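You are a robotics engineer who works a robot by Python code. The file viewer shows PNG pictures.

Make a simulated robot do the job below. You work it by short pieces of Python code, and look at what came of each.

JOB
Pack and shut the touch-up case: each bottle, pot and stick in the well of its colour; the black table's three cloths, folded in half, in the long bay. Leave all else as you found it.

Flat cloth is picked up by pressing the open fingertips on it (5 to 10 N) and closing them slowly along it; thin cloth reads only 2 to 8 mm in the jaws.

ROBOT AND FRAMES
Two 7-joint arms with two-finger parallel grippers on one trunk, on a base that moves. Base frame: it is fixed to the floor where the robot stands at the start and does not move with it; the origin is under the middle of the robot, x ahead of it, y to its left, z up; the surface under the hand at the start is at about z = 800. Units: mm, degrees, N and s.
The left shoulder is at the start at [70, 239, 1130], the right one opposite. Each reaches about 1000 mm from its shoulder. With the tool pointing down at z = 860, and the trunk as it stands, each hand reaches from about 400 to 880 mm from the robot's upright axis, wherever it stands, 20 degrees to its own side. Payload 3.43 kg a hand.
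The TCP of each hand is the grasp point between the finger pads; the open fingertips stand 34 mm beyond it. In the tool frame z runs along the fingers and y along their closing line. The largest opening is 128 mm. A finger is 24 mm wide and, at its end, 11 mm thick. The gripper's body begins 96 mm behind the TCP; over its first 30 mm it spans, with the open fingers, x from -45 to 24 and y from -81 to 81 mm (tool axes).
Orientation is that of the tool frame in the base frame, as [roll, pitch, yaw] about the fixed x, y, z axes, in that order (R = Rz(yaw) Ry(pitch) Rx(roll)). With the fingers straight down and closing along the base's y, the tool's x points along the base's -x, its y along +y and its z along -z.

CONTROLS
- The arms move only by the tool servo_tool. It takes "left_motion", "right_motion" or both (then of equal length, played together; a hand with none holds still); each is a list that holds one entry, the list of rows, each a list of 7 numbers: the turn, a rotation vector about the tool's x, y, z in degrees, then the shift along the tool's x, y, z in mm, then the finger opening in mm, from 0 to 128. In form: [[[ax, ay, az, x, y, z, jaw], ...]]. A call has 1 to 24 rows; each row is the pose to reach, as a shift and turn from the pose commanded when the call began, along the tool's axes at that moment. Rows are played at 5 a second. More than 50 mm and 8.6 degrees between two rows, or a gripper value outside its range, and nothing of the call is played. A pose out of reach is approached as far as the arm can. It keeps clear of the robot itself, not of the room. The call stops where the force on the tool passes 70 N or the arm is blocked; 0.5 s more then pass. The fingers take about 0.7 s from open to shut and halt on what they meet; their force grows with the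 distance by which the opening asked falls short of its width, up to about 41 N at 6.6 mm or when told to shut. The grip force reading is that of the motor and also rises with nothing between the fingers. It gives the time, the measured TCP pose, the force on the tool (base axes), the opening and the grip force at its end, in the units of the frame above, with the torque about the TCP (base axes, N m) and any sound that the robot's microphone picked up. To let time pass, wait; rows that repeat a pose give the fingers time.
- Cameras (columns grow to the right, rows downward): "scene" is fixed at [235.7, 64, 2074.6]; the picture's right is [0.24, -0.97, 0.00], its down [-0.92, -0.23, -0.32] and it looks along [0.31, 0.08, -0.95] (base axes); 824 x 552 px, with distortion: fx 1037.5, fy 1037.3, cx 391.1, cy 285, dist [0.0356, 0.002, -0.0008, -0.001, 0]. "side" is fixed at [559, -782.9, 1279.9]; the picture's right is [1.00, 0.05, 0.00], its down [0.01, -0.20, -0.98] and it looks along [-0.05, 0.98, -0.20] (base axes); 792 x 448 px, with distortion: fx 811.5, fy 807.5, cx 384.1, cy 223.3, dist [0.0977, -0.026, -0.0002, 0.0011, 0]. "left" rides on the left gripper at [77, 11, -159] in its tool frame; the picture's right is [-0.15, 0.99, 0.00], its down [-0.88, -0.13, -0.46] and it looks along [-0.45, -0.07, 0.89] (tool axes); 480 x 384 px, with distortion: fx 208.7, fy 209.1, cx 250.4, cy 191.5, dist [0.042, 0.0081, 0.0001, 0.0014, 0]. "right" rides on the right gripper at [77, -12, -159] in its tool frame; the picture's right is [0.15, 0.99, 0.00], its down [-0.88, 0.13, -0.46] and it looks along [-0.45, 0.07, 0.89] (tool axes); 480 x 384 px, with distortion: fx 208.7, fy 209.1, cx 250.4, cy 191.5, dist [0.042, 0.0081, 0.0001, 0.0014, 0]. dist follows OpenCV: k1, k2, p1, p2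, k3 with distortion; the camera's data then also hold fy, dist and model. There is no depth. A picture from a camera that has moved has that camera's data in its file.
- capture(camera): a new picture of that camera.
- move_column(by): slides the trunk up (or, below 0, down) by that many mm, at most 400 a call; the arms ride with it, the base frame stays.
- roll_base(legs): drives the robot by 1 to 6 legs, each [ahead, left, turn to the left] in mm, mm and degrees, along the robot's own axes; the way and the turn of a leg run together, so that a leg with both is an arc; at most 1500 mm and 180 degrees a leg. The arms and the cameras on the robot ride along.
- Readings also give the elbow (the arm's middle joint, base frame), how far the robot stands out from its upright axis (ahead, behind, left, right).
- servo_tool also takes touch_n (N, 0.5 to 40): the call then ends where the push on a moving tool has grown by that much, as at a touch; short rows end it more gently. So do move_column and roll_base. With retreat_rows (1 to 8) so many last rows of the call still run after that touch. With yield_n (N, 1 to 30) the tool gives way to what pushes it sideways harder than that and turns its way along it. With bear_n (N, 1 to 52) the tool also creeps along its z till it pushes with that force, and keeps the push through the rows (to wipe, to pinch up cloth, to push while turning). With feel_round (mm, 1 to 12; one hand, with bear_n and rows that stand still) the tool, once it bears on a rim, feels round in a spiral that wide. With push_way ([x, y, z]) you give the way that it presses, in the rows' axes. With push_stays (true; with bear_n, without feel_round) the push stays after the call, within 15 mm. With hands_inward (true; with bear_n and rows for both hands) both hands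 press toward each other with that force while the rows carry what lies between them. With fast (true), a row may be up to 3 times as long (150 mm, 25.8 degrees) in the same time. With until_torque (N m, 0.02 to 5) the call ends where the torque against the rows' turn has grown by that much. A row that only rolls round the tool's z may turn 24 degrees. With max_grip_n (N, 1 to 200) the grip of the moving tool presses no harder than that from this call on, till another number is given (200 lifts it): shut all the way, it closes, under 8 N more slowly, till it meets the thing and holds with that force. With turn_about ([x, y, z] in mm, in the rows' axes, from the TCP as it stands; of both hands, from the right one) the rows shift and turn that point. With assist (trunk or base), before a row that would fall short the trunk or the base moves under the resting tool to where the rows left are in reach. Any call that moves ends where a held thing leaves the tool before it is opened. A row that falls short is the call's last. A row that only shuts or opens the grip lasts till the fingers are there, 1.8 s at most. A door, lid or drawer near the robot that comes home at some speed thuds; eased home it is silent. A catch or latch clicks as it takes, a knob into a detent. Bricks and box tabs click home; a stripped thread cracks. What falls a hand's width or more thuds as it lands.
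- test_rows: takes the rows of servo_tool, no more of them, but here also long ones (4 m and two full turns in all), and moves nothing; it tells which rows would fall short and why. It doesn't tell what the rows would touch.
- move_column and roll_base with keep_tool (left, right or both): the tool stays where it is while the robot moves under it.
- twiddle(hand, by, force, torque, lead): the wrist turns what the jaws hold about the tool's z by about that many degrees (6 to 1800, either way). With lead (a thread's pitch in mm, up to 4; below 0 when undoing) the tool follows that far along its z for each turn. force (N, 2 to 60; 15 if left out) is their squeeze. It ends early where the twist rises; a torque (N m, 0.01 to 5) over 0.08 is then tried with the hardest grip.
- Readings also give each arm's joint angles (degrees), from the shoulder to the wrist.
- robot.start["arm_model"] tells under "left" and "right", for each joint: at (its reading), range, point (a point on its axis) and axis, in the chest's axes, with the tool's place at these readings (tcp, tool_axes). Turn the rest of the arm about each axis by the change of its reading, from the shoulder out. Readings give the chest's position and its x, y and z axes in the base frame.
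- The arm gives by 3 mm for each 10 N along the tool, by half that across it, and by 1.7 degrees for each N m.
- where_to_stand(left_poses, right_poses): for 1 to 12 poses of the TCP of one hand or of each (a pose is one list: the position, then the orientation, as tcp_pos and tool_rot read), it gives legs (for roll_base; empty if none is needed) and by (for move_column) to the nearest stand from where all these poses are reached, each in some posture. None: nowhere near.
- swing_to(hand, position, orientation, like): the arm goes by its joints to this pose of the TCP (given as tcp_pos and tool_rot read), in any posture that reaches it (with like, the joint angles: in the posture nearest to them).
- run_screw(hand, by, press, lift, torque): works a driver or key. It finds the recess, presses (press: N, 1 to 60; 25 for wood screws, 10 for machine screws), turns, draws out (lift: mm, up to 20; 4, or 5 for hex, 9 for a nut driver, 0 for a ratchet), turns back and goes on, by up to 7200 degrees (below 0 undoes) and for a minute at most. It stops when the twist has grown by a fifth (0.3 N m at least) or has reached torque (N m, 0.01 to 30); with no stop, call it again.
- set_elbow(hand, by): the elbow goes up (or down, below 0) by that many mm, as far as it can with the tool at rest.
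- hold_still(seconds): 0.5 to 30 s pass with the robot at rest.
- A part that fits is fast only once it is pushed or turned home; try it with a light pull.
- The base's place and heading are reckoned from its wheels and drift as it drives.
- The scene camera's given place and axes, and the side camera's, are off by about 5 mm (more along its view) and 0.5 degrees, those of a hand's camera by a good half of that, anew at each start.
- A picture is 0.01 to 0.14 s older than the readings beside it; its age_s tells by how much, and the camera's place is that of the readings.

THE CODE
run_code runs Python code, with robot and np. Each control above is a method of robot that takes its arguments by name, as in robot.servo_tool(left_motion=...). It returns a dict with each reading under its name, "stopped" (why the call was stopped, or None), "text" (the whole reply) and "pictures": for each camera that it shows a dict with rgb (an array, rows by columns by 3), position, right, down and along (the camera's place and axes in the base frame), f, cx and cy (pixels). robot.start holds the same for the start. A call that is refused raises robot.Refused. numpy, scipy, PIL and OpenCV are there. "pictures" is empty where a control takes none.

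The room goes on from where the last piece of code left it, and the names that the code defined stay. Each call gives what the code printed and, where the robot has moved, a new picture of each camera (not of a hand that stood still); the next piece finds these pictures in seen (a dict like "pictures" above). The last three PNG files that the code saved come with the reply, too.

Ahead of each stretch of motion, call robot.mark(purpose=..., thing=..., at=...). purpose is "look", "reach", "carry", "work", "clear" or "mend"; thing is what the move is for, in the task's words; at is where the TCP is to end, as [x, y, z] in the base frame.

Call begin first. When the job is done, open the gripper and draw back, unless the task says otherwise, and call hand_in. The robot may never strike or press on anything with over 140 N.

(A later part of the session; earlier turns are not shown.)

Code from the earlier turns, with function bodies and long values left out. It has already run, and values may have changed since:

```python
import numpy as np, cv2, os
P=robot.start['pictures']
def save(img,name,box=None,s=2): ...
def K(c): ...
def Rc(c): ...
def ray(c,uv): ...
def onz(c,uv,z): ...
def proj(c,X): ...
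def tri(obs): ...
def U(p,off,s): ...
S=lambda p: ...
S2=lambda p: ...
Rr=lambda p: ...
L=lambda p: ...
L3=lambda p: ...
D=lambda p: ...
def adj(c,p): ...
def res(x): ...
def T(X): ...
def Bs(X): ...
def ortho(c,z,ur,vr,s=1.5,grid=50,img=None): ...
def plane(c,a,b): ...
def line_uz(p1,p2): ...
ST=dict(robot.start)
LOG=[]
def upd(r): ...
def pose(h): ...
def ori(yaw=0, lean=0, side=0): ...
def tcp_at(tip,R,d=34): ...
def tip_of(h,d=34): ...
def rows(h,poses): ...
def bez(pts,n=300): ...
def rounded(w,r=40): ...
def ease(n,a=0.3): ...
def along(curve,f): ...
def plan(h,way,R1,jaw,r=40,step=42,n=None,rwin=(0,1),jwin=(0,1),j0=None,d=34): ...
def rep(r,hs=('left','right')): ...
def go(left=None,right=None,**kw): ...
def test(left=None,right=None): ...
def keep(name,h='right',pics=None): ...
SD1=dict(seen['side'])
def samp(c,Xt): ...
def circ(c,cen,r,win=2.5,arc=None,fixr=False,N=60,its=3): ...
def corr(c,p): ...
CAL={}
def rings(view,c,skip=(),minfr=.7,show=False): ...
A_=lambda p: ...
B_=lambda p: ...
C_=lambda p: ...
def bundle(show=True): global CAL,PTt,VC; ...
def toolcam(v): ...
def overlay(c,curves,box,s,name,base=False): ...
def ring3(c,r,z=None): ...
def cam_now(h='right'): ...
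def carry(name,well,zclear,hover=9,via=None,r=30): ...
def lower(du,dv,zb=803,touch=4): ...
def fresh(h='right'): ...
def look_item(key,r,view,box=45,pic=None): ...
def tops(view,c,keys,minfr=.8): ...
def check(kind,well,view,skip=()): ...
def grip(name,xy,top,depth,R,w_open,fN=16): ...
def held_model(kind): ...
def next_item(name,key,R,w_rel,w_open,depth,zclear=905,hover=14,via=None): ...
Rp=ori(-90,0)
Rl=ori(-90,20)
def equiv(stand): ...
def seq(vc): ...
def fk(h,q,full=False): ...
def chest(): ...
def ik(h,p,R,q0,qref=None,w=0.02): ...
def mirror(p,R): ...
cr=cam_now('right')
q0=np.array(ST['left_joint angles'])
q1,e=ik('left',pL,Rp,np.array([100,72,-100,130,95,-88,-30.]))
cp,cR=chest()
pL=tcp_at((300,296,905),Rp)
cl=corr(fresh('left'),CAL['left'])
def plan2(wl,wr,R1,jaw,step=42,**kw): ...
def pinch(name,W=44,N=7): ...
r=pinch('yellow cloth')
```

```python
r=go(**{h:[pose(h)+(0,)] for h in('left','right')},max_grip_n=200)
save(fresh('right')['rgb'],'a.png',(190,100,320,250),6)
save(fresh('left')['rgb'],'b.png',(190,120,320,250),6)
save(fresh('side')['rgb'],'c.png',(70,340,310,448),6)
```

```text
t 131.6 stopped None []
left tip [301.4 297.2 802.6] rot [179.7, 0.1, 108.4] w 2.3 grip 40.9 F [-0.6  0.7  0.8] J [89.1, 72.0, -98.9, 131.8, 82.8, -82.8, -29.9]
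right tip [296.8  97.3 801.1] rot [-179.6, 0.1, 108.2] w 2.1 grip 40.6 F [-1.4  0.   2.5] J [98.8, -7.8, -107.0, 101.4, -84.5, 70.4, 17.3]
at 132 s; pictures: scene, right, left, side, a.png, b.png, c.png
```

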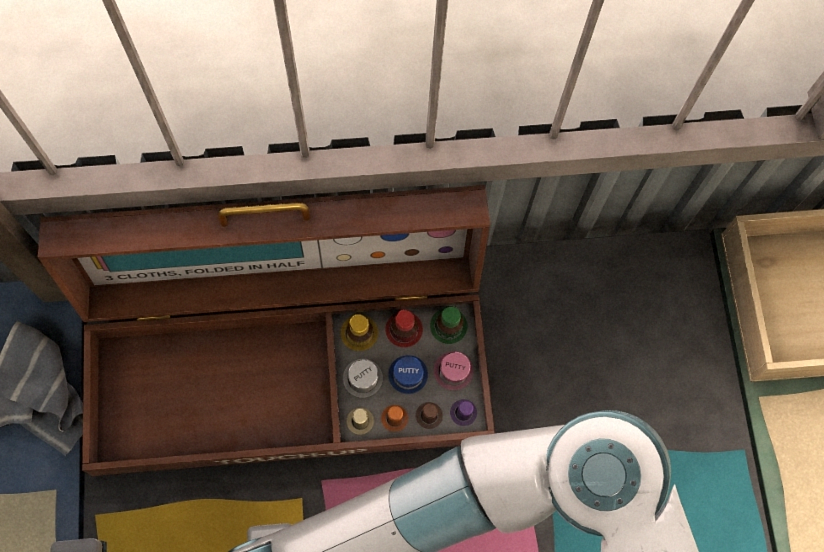

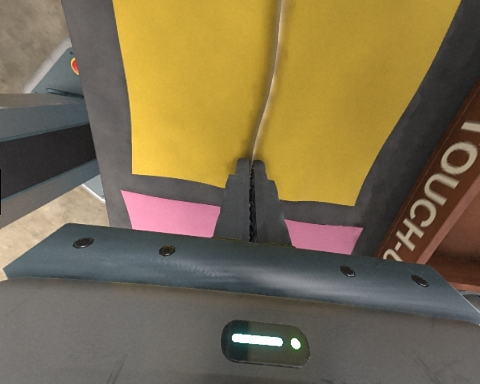

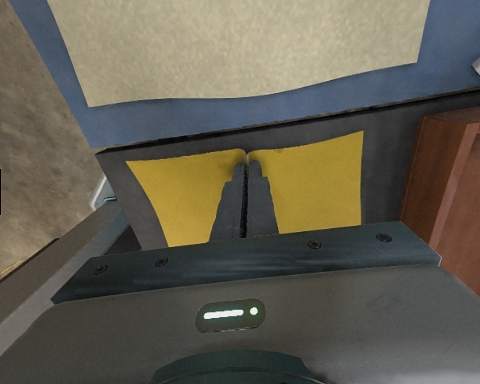

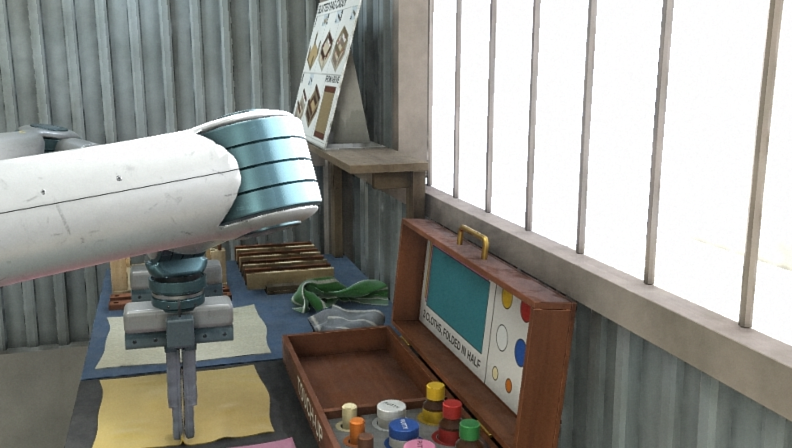

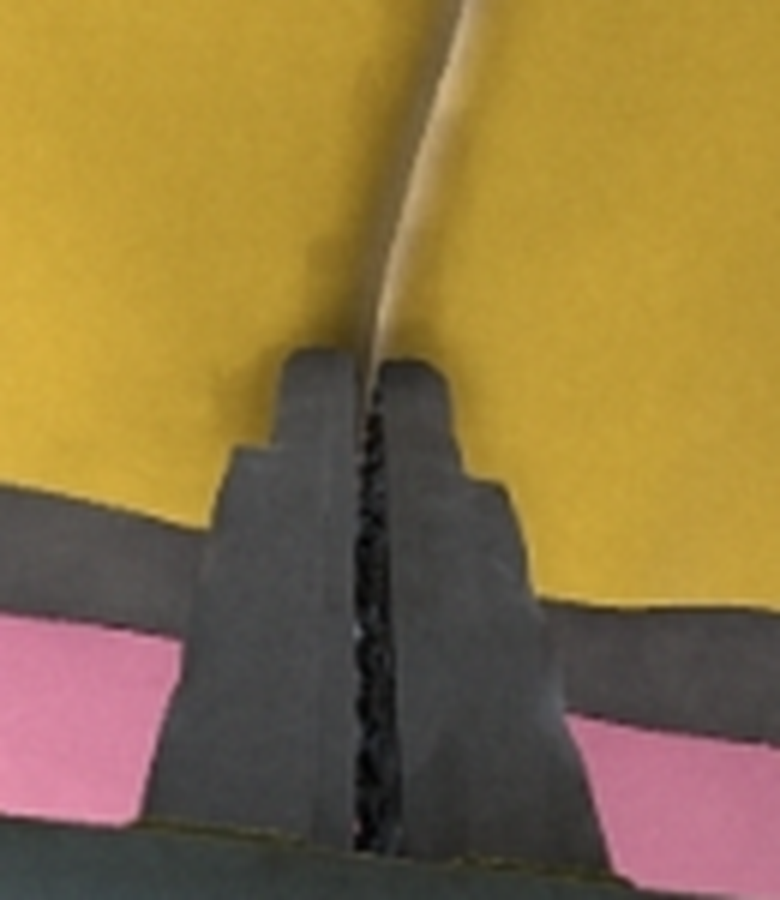

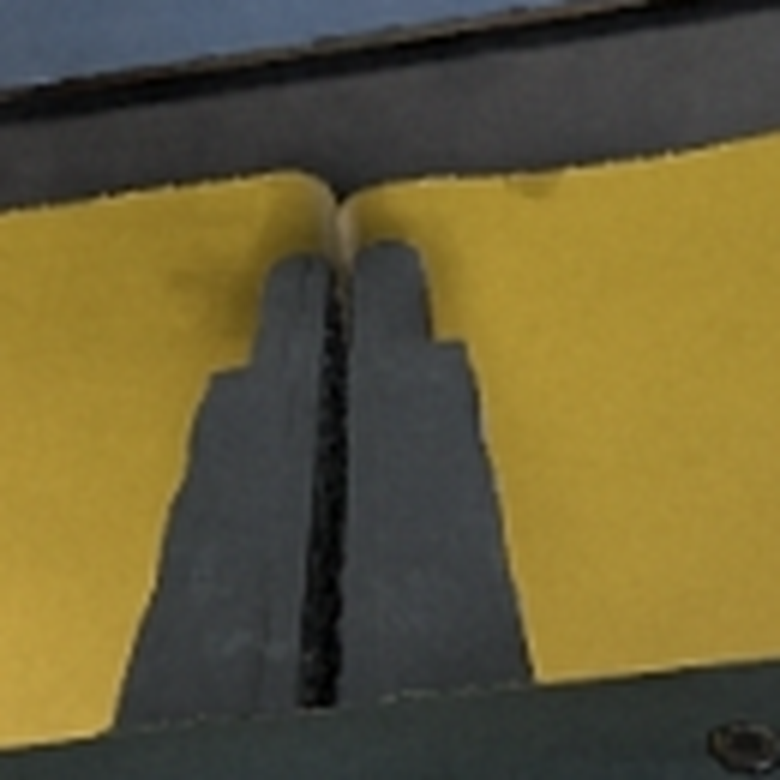

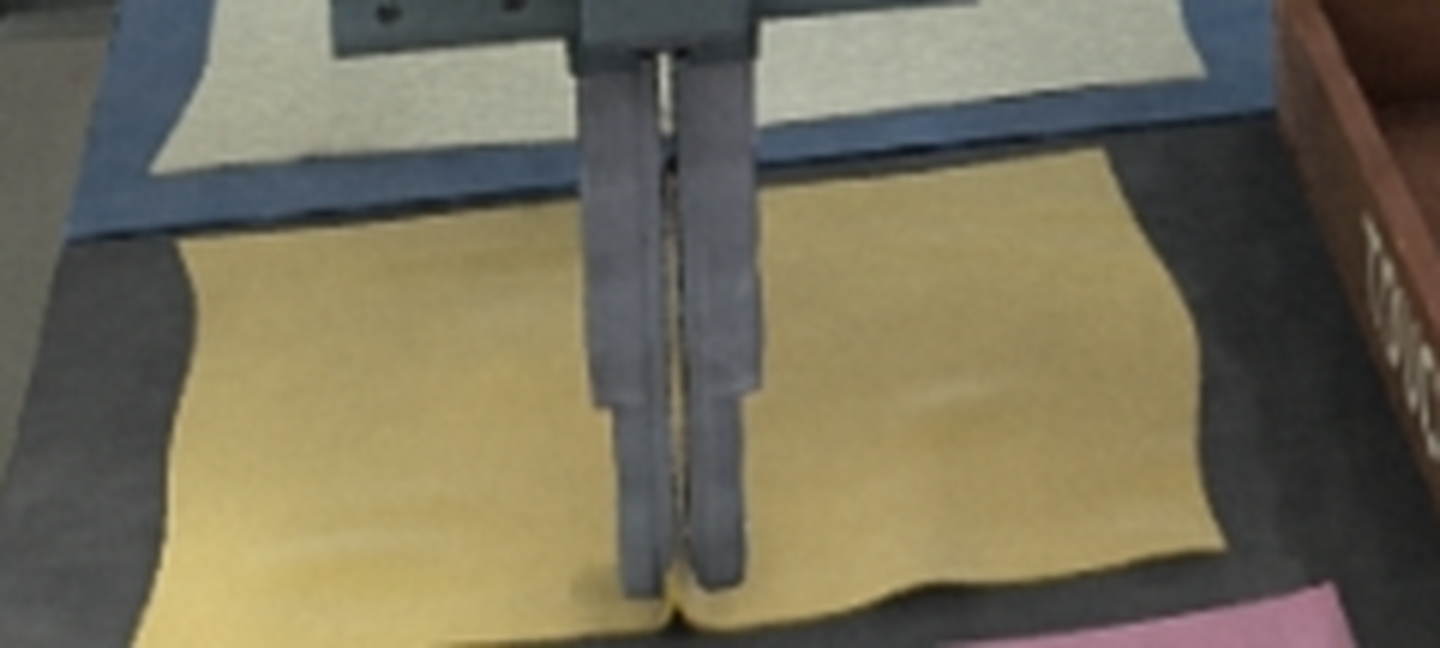

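```python
cr=corr(fresh('right'),CAL['right']);cl=corr(fresh('left'),CAL['left'])
print('right corners',T(onz(cr,(133,174),801)),T(onz(cr,(355,205.5),801)),'left',T(onz(cl,(126,161),801)),T(onz(cl,(363,130.5),801)))
robot.mark(purpose="carry",thing="yellow cloth, folded in half",at=list(tcp_at((500,74,815),Rl)))
r=go(**plan2([(301,297.3,930),(325,297.3,975)],[(297,97.3,930),(325,96.3,975)],ori(-90,4),0,step=24,j0=0,rwin=(.6,1)))
save(fresh('side')['rgb'],'c.png',(90,250,330,448),5)
```

```text
right corners [183.9  78.7 801. ] [411.4  76.9 801. ] left [181.1 327.9 801. ] [409.8 323.9 801. ]
t 134.4 stopped None []
left tip [324.8 297.  974.7] rot [176.1, -0.2, 108.3] w 2.3 grip 41.3 F [-0.2 -0.6  0.5] J [106.2, 70.1, -87.6, 128.4, 101.7, -98.4, -31.0]
right tip [324.7  96.1 974.9] rot [175.9, -0.1, 108.2] w 2.1 grip 40.6 F [-0.   0.5 -0.2] J [112.3, -4.6, -94.2, 98.8, -73.0, 81.8, 11.8]
at 135 s; pictures: scene, right, left, side, c.png
```

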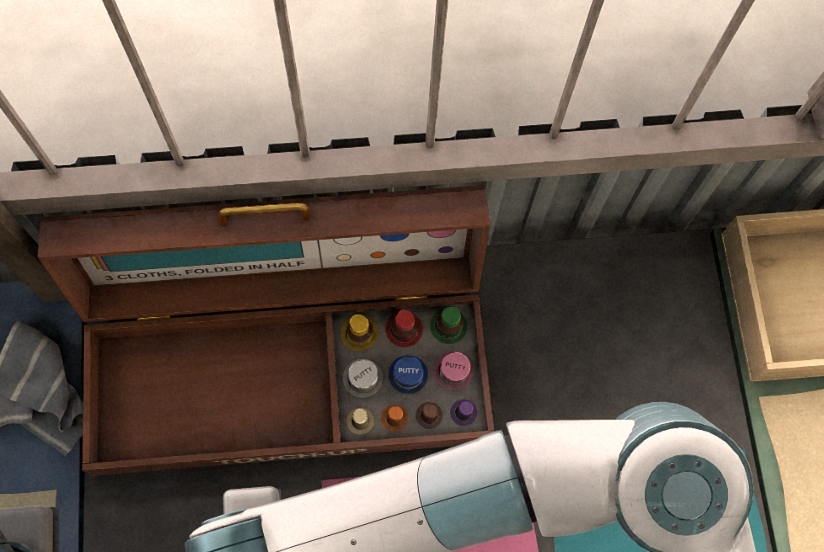

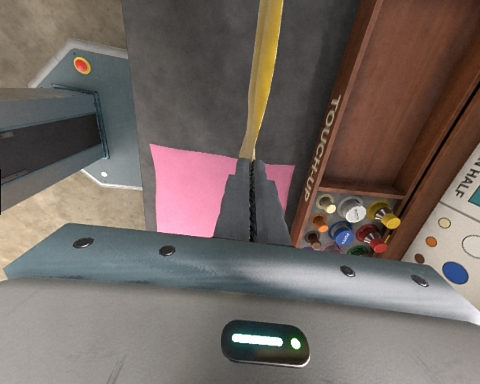

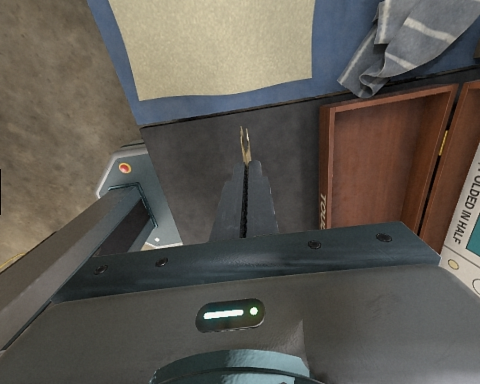

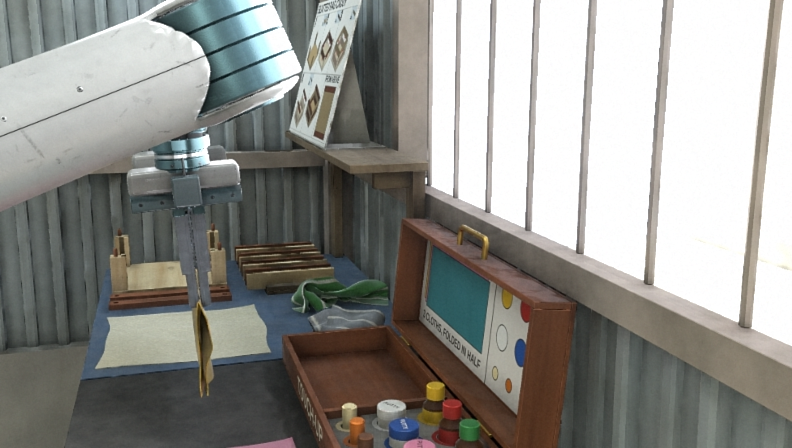

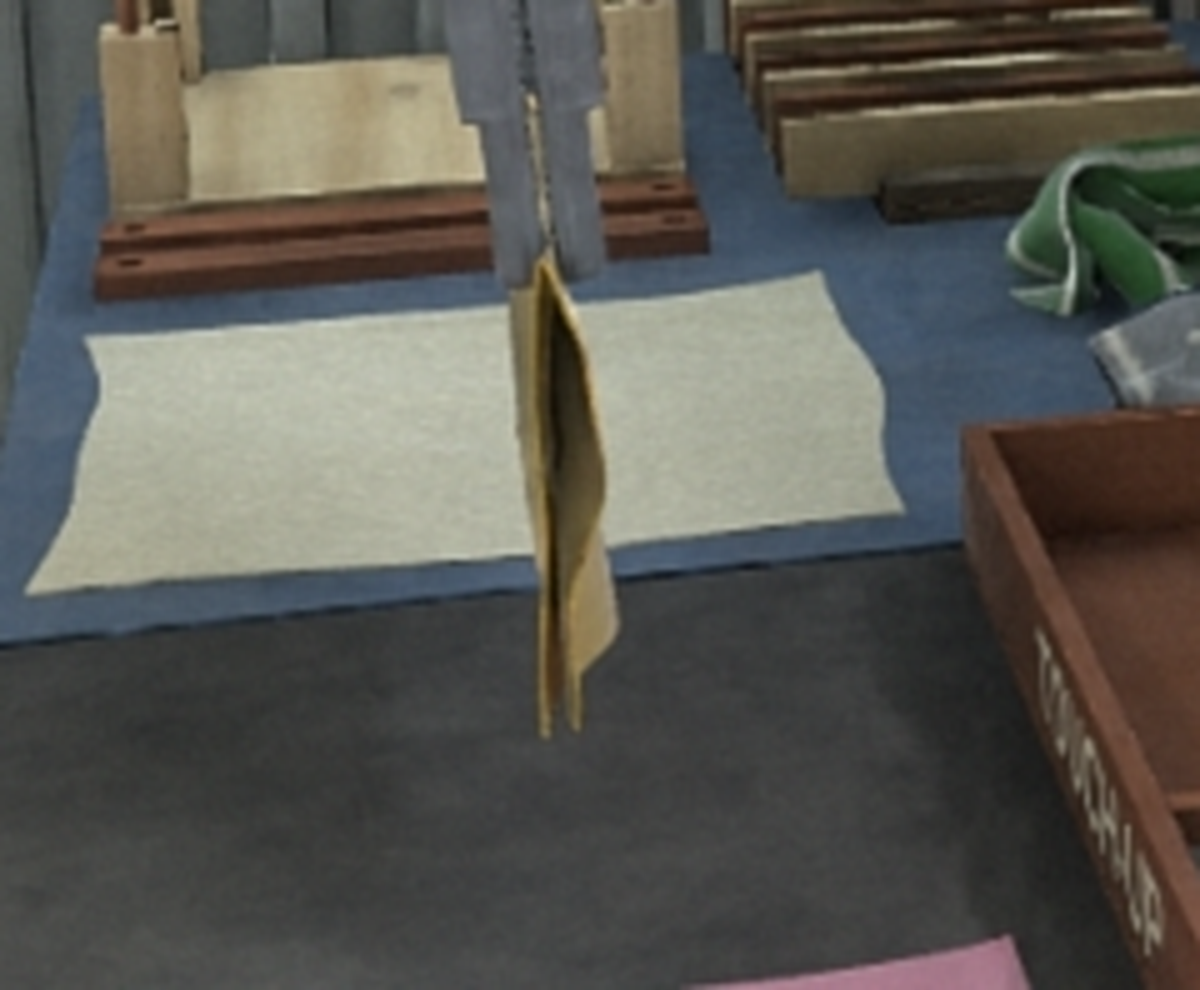

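```python
def onv(c,uv,v):
    d=T(ray(c,uv)[0]);o=T(c['position']);return o+d*(v-o[1])/d[1]
cs=corr(seen['side'],CAL['side'])
print('corners',onv(cs,U((545,738),(90,250),5),76),onv(cs,U((577,731),(90,250),5),75),'fold',onv(cs,U((547,256),(90,250),5),70))
Rl=ori(-90,15)
r=go(**plan2([(470,274.3,982),(601,274.3,982),(601,274.3,926)],[(470,73.6,982),(601,73.6,982),(601,73.6,926)],Rl,0,step=28,j0=0,rwin=(0,.6),r=[60,45]))
save(fresh('side')['rgb'],'c.png',(280,230,520,448),5)
```

```text
corners [312.8  76.  859.9] [320.6  75.  861.2] fold [318.1  70.  988.1]
t 138.8 stopped None []
left tip [601.  274.  927.1] rot [164.8, 0.1, 108.1] w 2.3 grip 41.0 F [0.3 0.1 1.3] J [96.2, 47.9, -90.0, 88.6, 84.0, -83.0, -49.2]
right tip [601.3  74.3 925.9] rot [164.8, -0.2, 108.3] w 2.1 grip 40.7 F [-0.2  0.6  1. ] J [102.6, -7.6, -102.5, 59.3, -86.2, 77.9, -22.9]
at 139 s; pictures: scene, right, left, side, c.png
```

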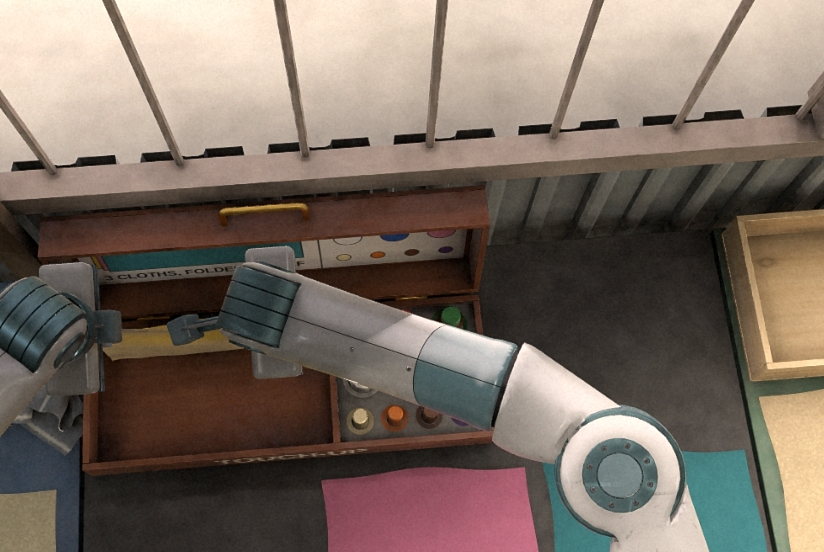

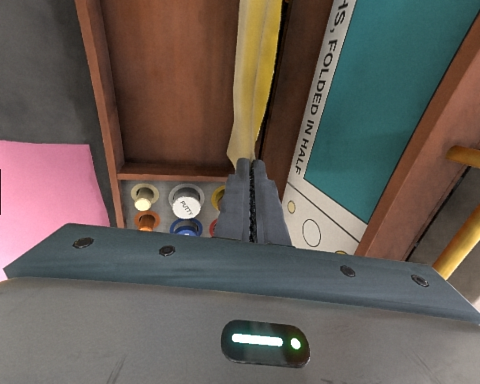

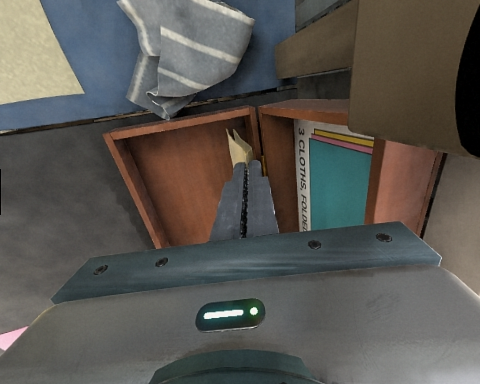

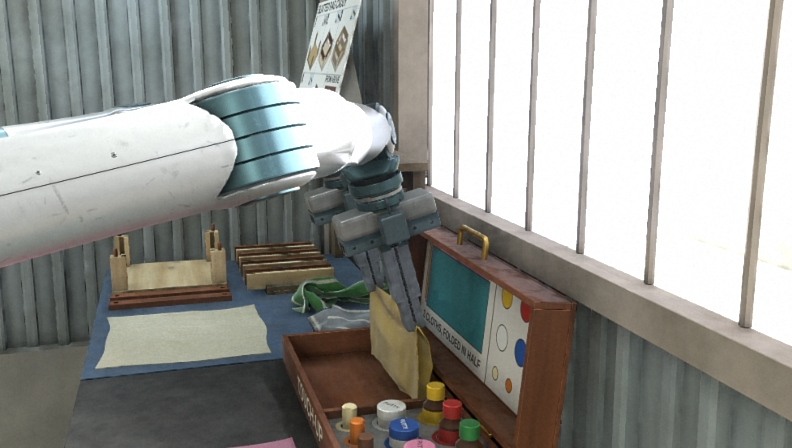

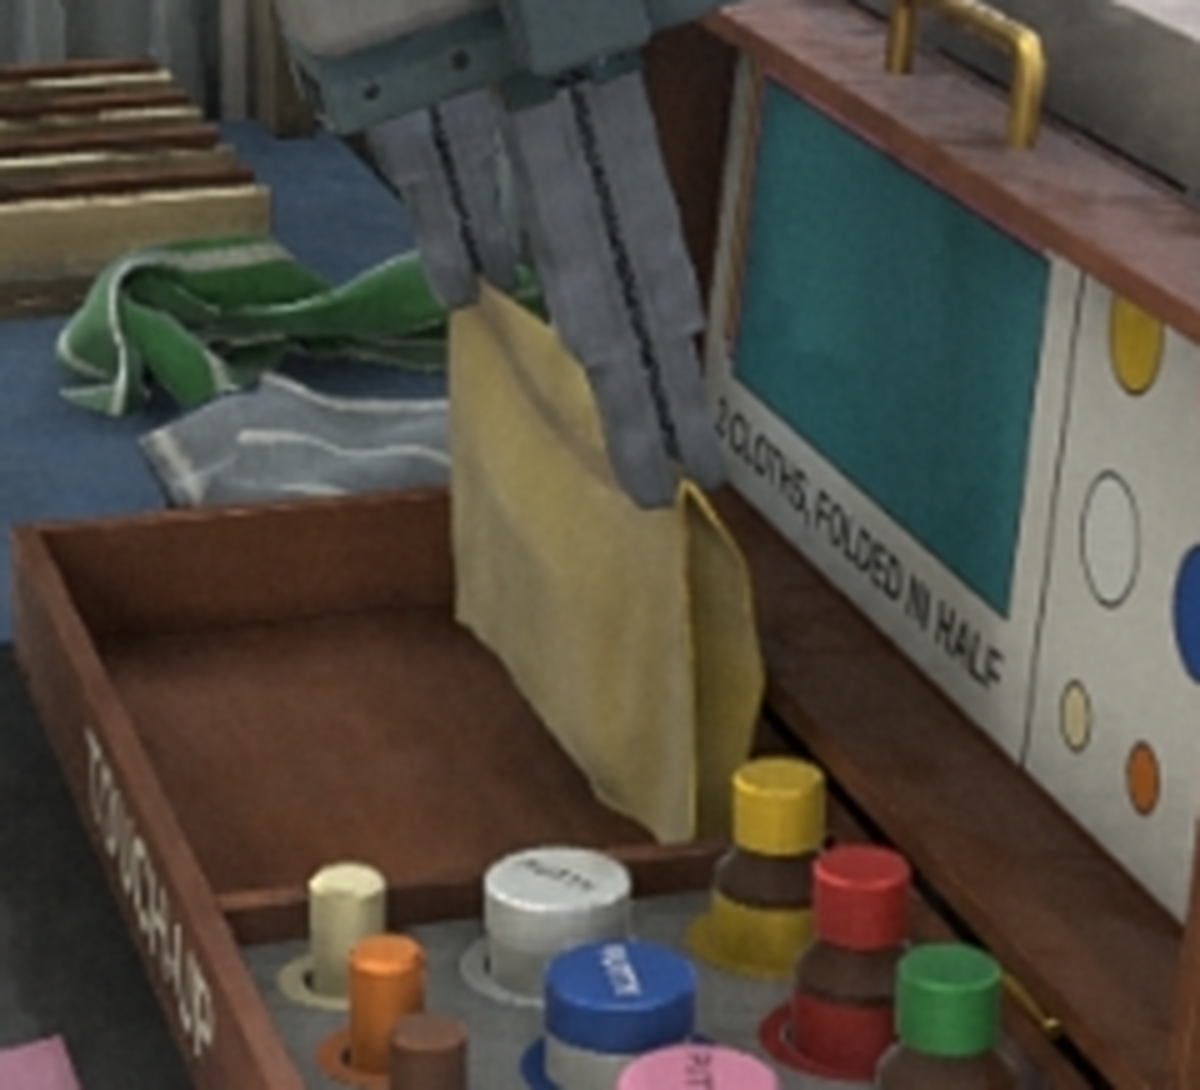

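```python
cl=cam_now('left');cs=corr(seen['side'],CAL['side'])
save(seen['left']['rgb'],'a.png',(180,0,480,260),4)
save(SD1['rgb'],'b.png',(290,120,450,280),7)
save(P['side']['rgb'],'c.png',(290,120,450,280),7)
print(T(cl['position']))
print('corners',onv(cs,U((457,618),(280,230),5),303))
```

```text
[ 560.4  355.1 1121.5]
corners [595.5 303.  807.1]
at 139 s; pictures: a.png, b.png, c.png
```

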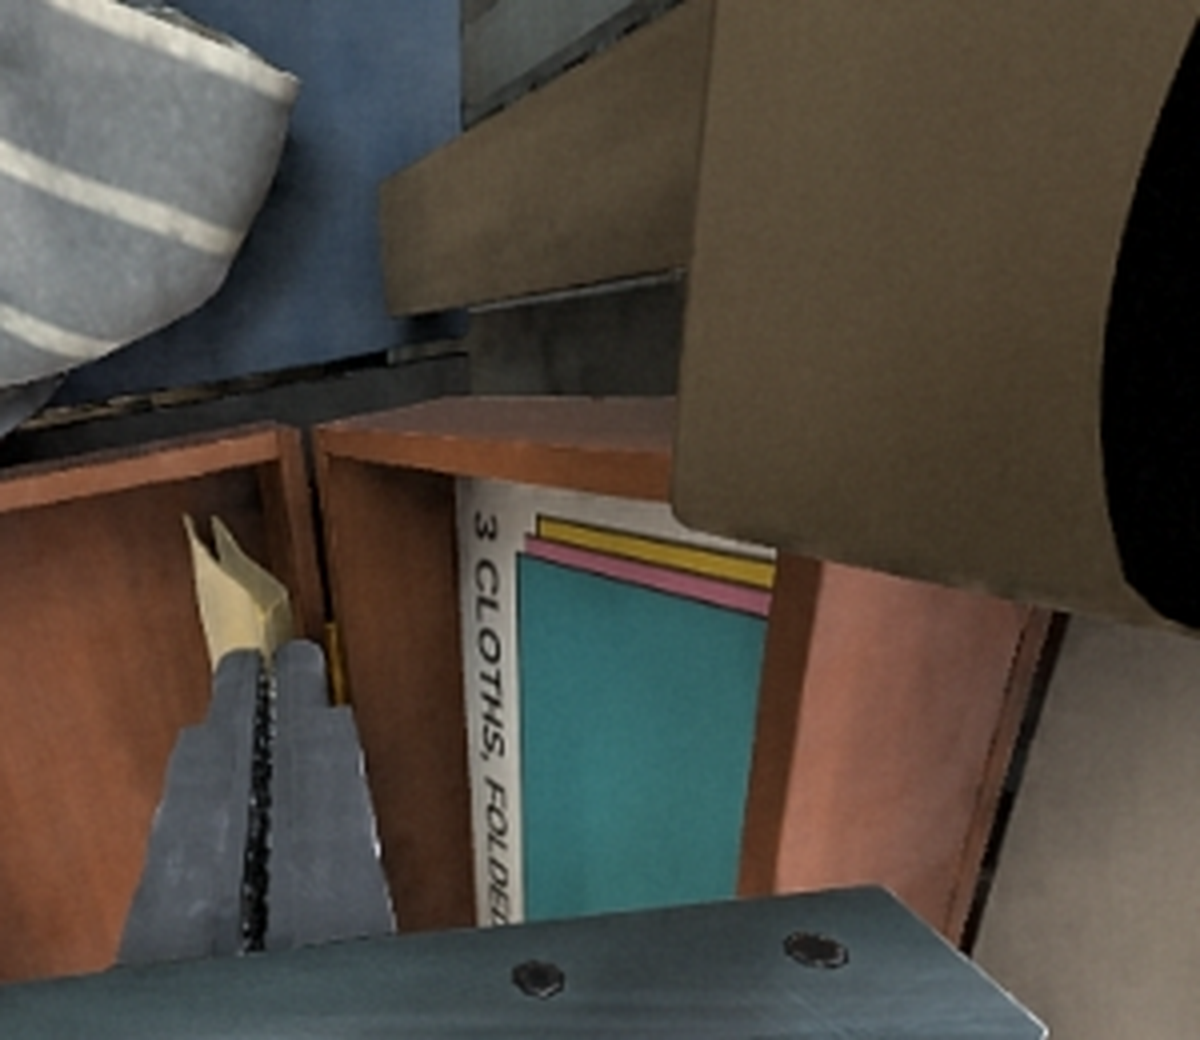

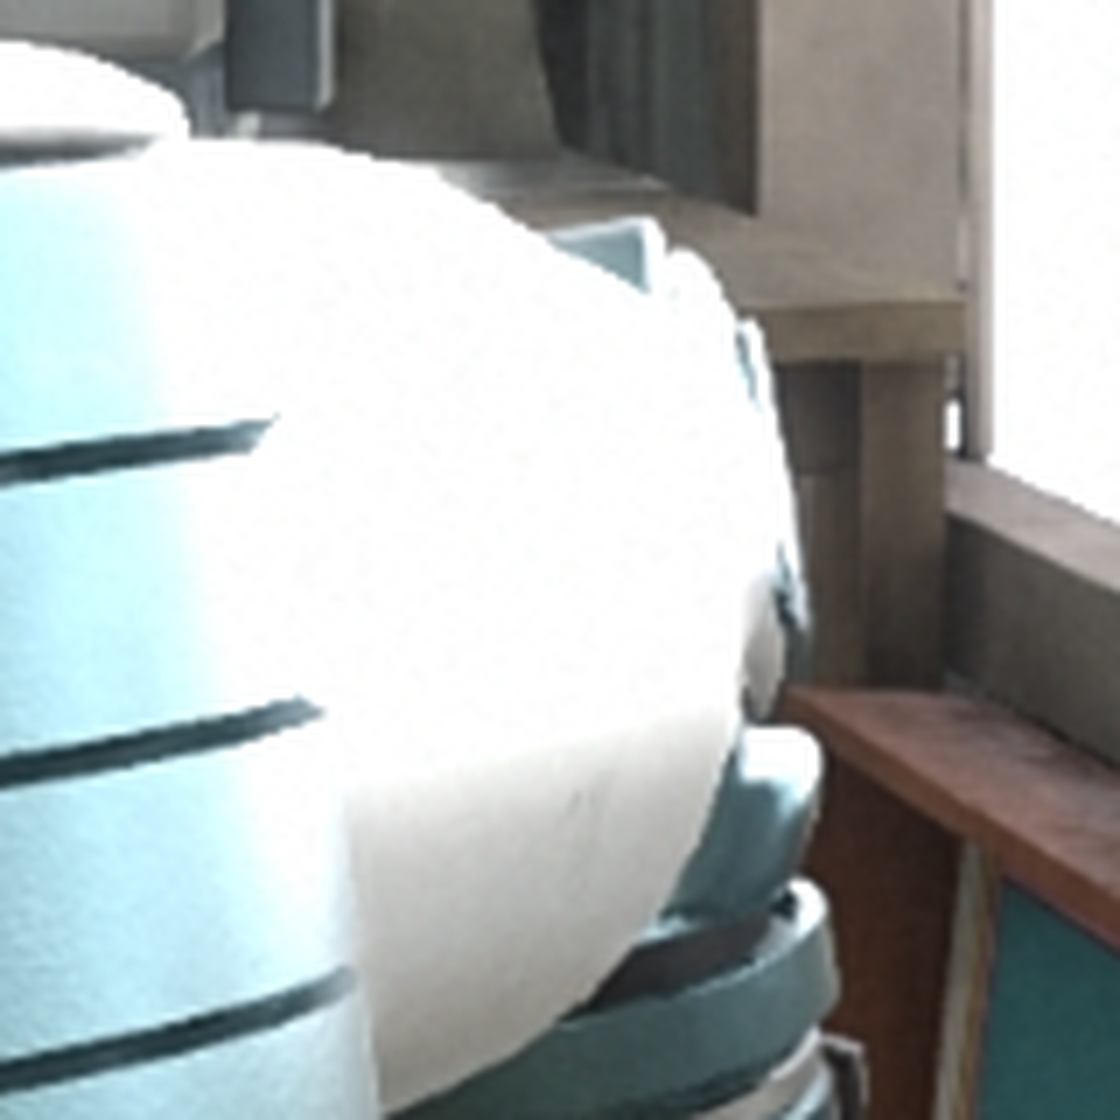

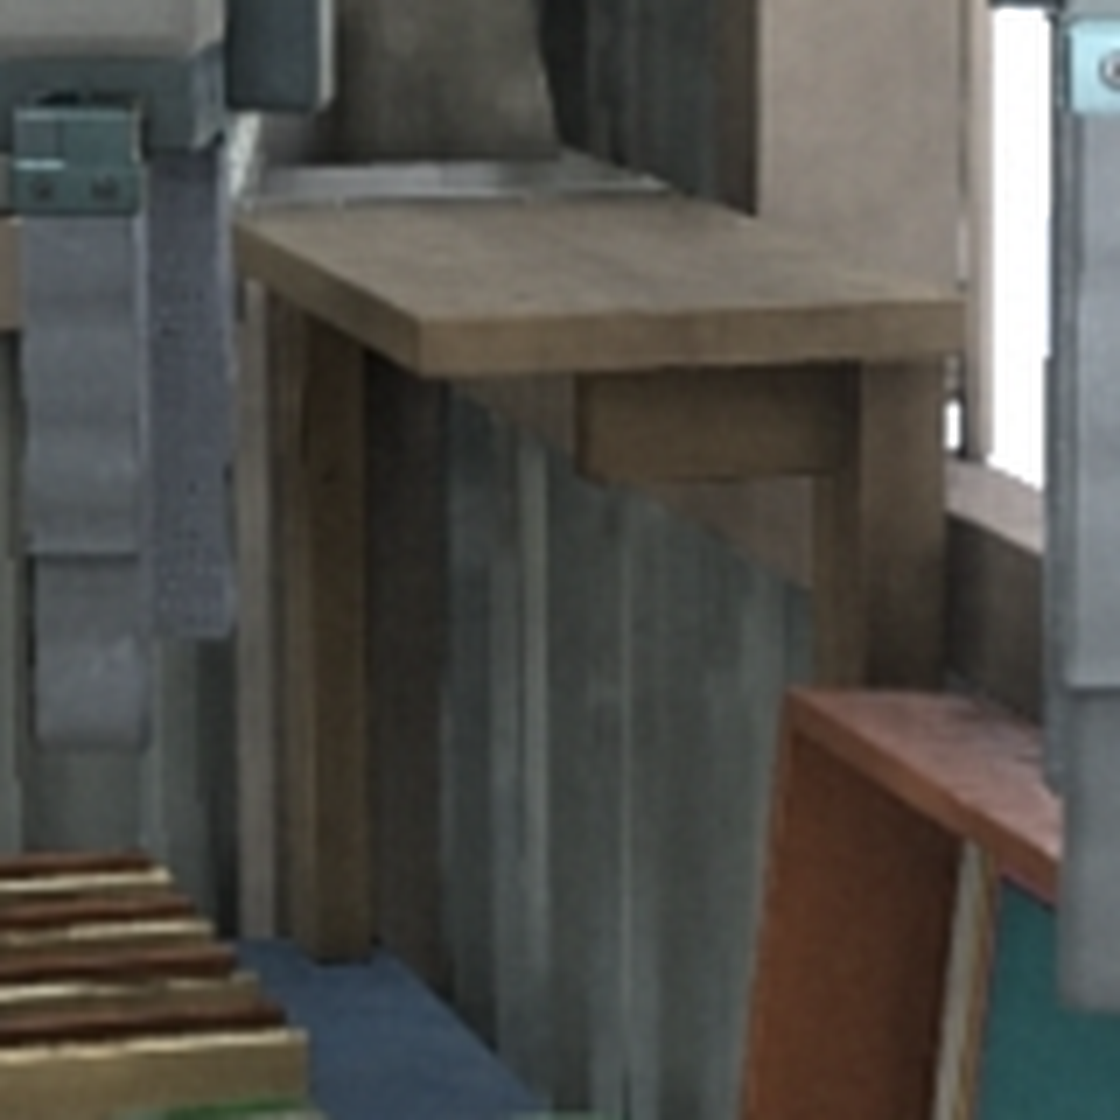

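```python
X,e=tri([(cl,U((676,515),(180,0),4)),(cs,U((422,378),(290,120),7))]);print('lower corner',T(X),e)
vv=T(X)[1]
print('top corner',onv(cs,U((422,320),(290,120),7),vv),'back',onv(cs,U((960,302),(290,120),7),vv))
print('post foot',T(onz(cl,U((392,315),(180,0),4),800)),T(onz(cl,U((380,182),(180,0),4),800)))
for v_ in(335,340,345,350): print(onv(cs,U((422,378),(290,120),7),v_),onv(cs,U((422,320),(290,120),7),v_))
# housing of a hand camera, seen on the right hand in the scene picture
crr=cam_now('right');sc=corr(seen['scene'],CAL['scene']);p,R=pose('right')
zc=crr['position'][2]+15
print('housing in tool',[R.inv().apply(onz(sc,uv,zc)-p) for uv in[(168,322),(195,313),(199,339),(173,346)]])
print(ST['left_wrist_force'],ST['left_ft_torque'],LOG[-1]['text'][-400:])
save(seen['scene']['rgb'],'a.png',(0,230,330,430),5)
```

```text
lower corner [ 574.9  349.3 1100.6] [array([-14.4,  -0.2]), array([ 0.6, -0.5])]
top corner [ 573.9  349.3 1113.2] back [ 704.2  349.3 1112.8]
post foot [688.2 354.4 800. ] [687.2 393.  800. ]
[ 570.5  335.  1101.7] [ 570.6  335.  1115.1]
[ 571.6  340.  1101. ] [ 571.8  340.  1114.4]
[ 572.8  345.  1100.3] [ 572.9  345.  1113.8]
[ 573.9  350.  1099.6] [ 574.1  350.  1113.1]
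housing in tool [array([  97.4,   -7. , -171.7]), array([  71.5,   -0.3, -170. ]), array([  68.3,  -25.6, -176.9]), array([  93. ,  -30.4, -178.1])]
[0.2, 0.2, 1.3] [-0.08, 0.13, 0.0] 8.0, 1213.0]
left joints allow a turn about the tool's z of: [120.0, -220.0]
right joints allow a turn about the tool's z of: [200.0, -140.0]
trunk travel left (down, up): [-608.0, 332.0]
robot x, y, heading: [-99.9, -110.2, 18.5]
stands out: [760.0, 300.0, 610.0, 300.0]
chest position: [-95.7, -103.1, 1127.7]
chest axes: [[0.9483, 0.3172, -0.0049], [-0.3173, 0.9483, -0.002], [0.004, 0.0035, 1.0]]
at 139 s; pictures: a.png
```

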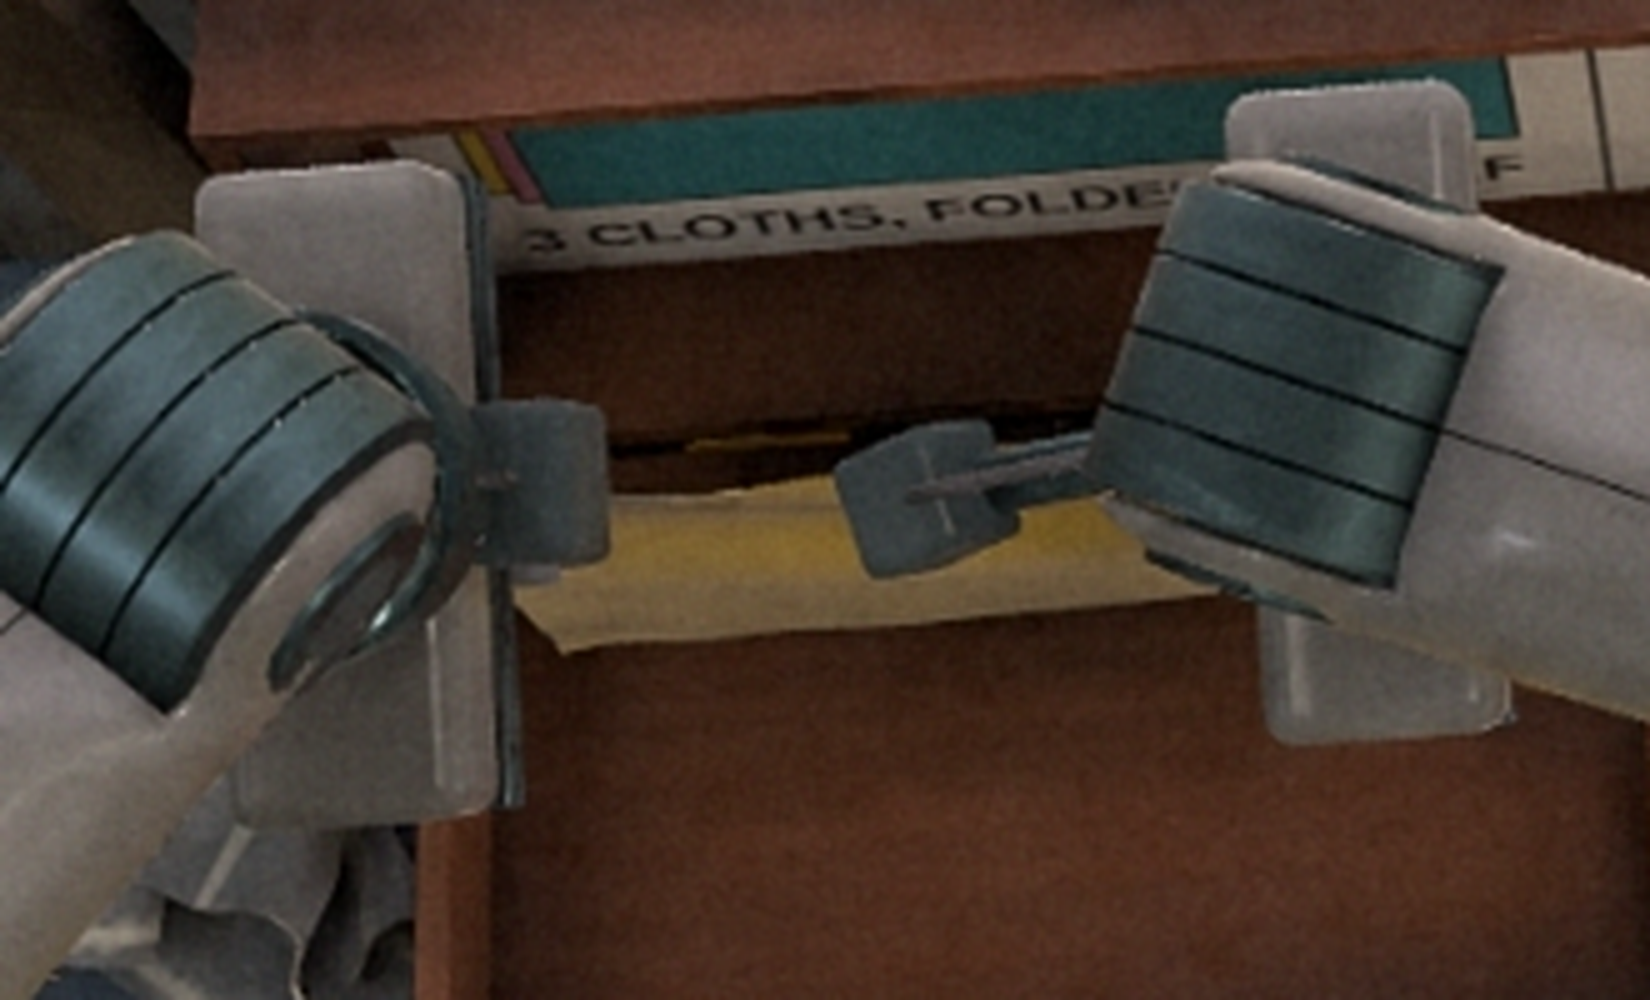

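```python
def lay_rows(vl,vr,dz=0,du=0,pre=()):
    path=list(pre)+[(599,918,23),(588,909,23),(576,898,23),(562,885,22),(548,871,20),(534,856,18),(521,841,16),(511,828,14),(504,819,13),(501,814,12)]
    return {h:[(tcp_at((u+du,v,z+dz),ori(-90,l)),ori(-90,l),0) for u,z,l in path] for h,v in(('left',vl),('right',vr))}
a=lay_rows(274.3,73.8,pre=[(603,927,19),(607,926,23),(607,924,23)])
for p,R,j in a['left'][:6]: print(T(p+R.apply([81,11,-159])))
r=go(**a)
save(fresh('side')['rgb'],'c.png',(260,250,480,448),5)
```

```text
[ 550.6  355.3 1113.1]
[ 541.7  355.3 1108. ]
[ 541.7  355.3 1106. ]
[ 533.7  355.3 1100. ]
[ 522.7  355.3 1091. ]
[ 510.7  355.3 1080. ]
t 142.5 stopped None []
left tip [500.5 274.8 813.1] rot [167.9, -0.1, 108.5] w 2.3 grip 41.0 F [-0.4 -0.5  1.8] J [87.7, 56.6, -94.3, 107.3, 76.9, -76.9, -37.5]
right tip [500.7  73.6 814.2] rot [168.1, 0.2, 108.5] w 2.1 grip 40.9 F [-0.   1.6  0.6] J [97.8, -4.5, -108.5, 80.4, -91.4, 71.5, -4.2]
at 143 s; pictures: scene, right, left, side, c.png
```

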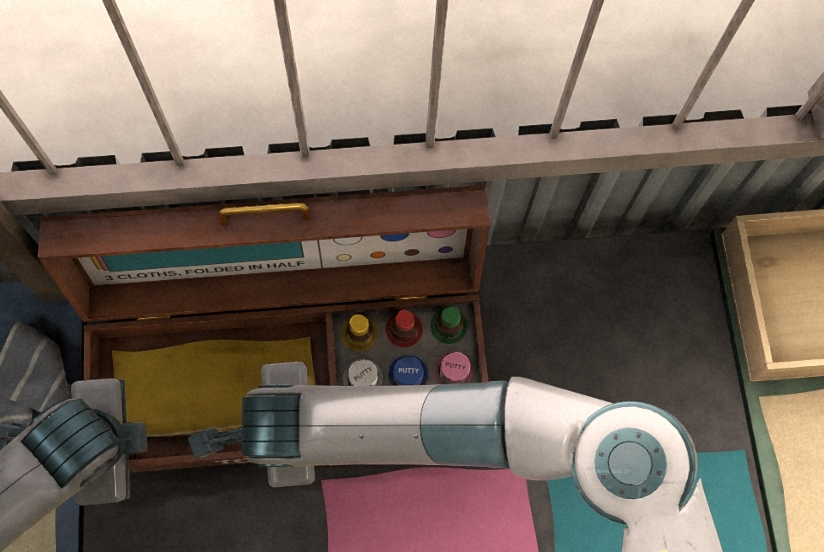

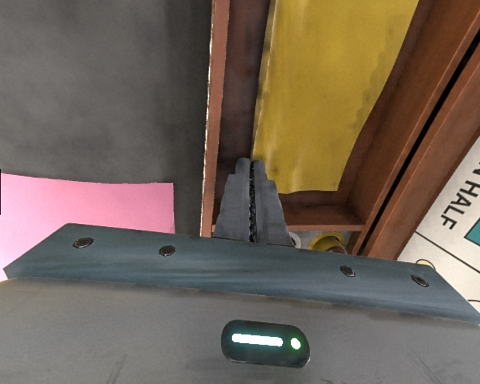

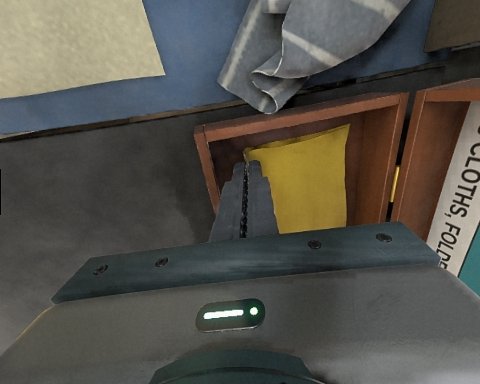

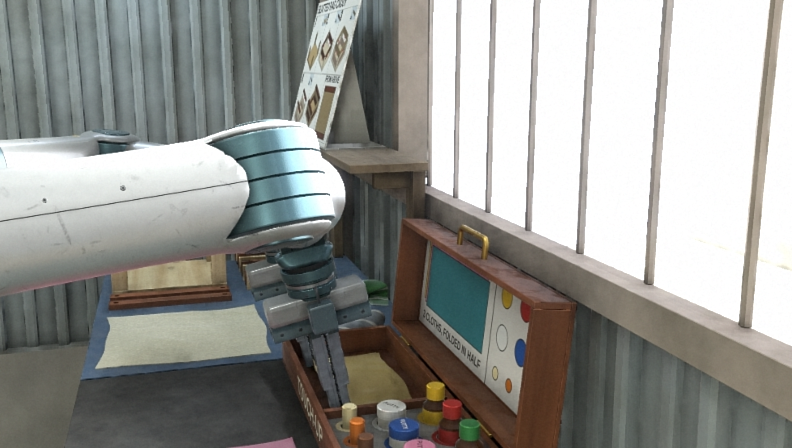

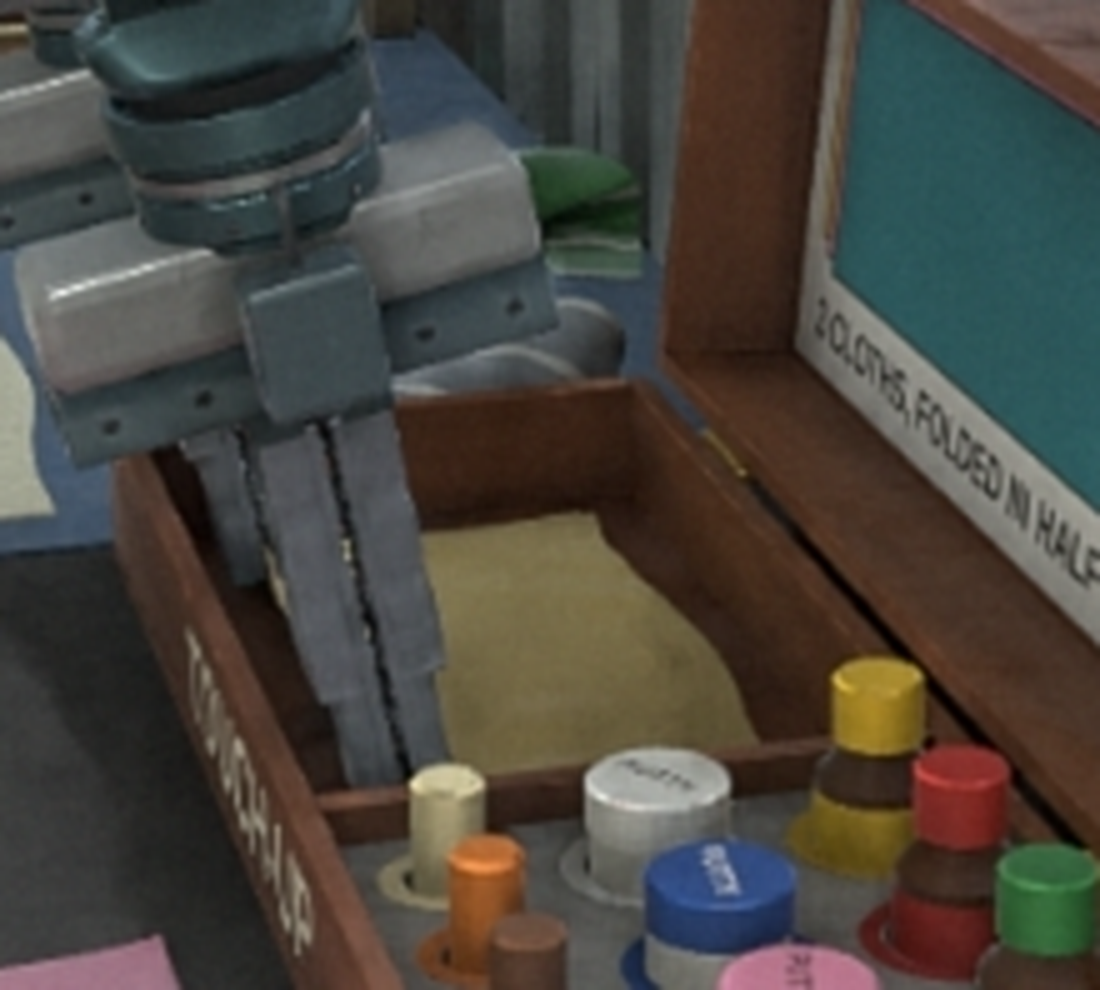

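```python
def release(name,w=16):
    robot.mark(purpose="clear",thing=name,at=list(pose('right')[0]+[0,0,60]))
    return go(**{h:[pose(h)+(w,)] for h in('left','right')})
def to_cloth(name,L_,R_,zh=870):
    robot.mark(purpose="reach",thing=name,at=list(tcp_at((R_[0],R_[1],801),Rp)))
    tl,tr=tip_of('left'),tip_of('right')
    a=plan2([(tl[0]-4,tl[1],905),(L_[0],L_[1],905),(L_[0],L_[1],zh)],[(tr[0]-4,tr[1],905),(R_[0],R_[1],905),(R_[0],R_[1],zh)],Rp,44,step=42,j0=16,r=[40,35],rwin=(.1,.8),jwin=(.2,.8))
    return go(**a)
release('yellow cloth')
r=to_cloth('pink cloth',(300.5,26),(296.5,-175))
sc=corr(fresh('scene'),CAL['scene']);ortho(sc,810,(440,660),(0,350),4,grid=25).save('a.png')
cr=corr(fresh('right'),CAL['right']);cl=corr(fresh('left'),CAL['left'])
ortho(cr,801,(140,460),(-300,0),2.5).save('b.png');ortho(cl,801,(140,460),(-130,170),2.5).save('c.png')
```

```text
t 147.9 stopped None []
left tip [500.4 274.2 813.4] rot [167.9, 0.0, 108.5] w 16.3 grip 0.1 F [0.1 0.1 0.8] J [87.6, 56.6, -94.3, 107.3, 77.0, -76.9, -37.5]
right tip [500.2  73.4 814.7] rot [168.1, 0.3, 108.5] w 16.1 grip 0.0 F [-0.3  0.2  0.5] J [97.8, -4.5, -108.5, 80.5, -91.4, 71.6, -4.2]
t 152.0 stopped None []
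left tip [301.   27.2 870.8] rot [180.0, -0.2, 108.4] w 43.2 grip 0.0 F [-0.4  0.4  0.1] J [94.9, 30.9, -92.9, 131.3, 92.7, -87.2, 10.1]
right tip [ 296.5 -175.3  869.1] rot [-180.0, -0.1, 108.3] w 43.2 grip 0.1 F [-0.1 -0.5  1. ] J [105.9, 31.2, -106.1, 133.0, -85.4, 75.1, 9.5]
at 152 s; pictures: scene, right, left, side, a.png, b.png, c.png
```

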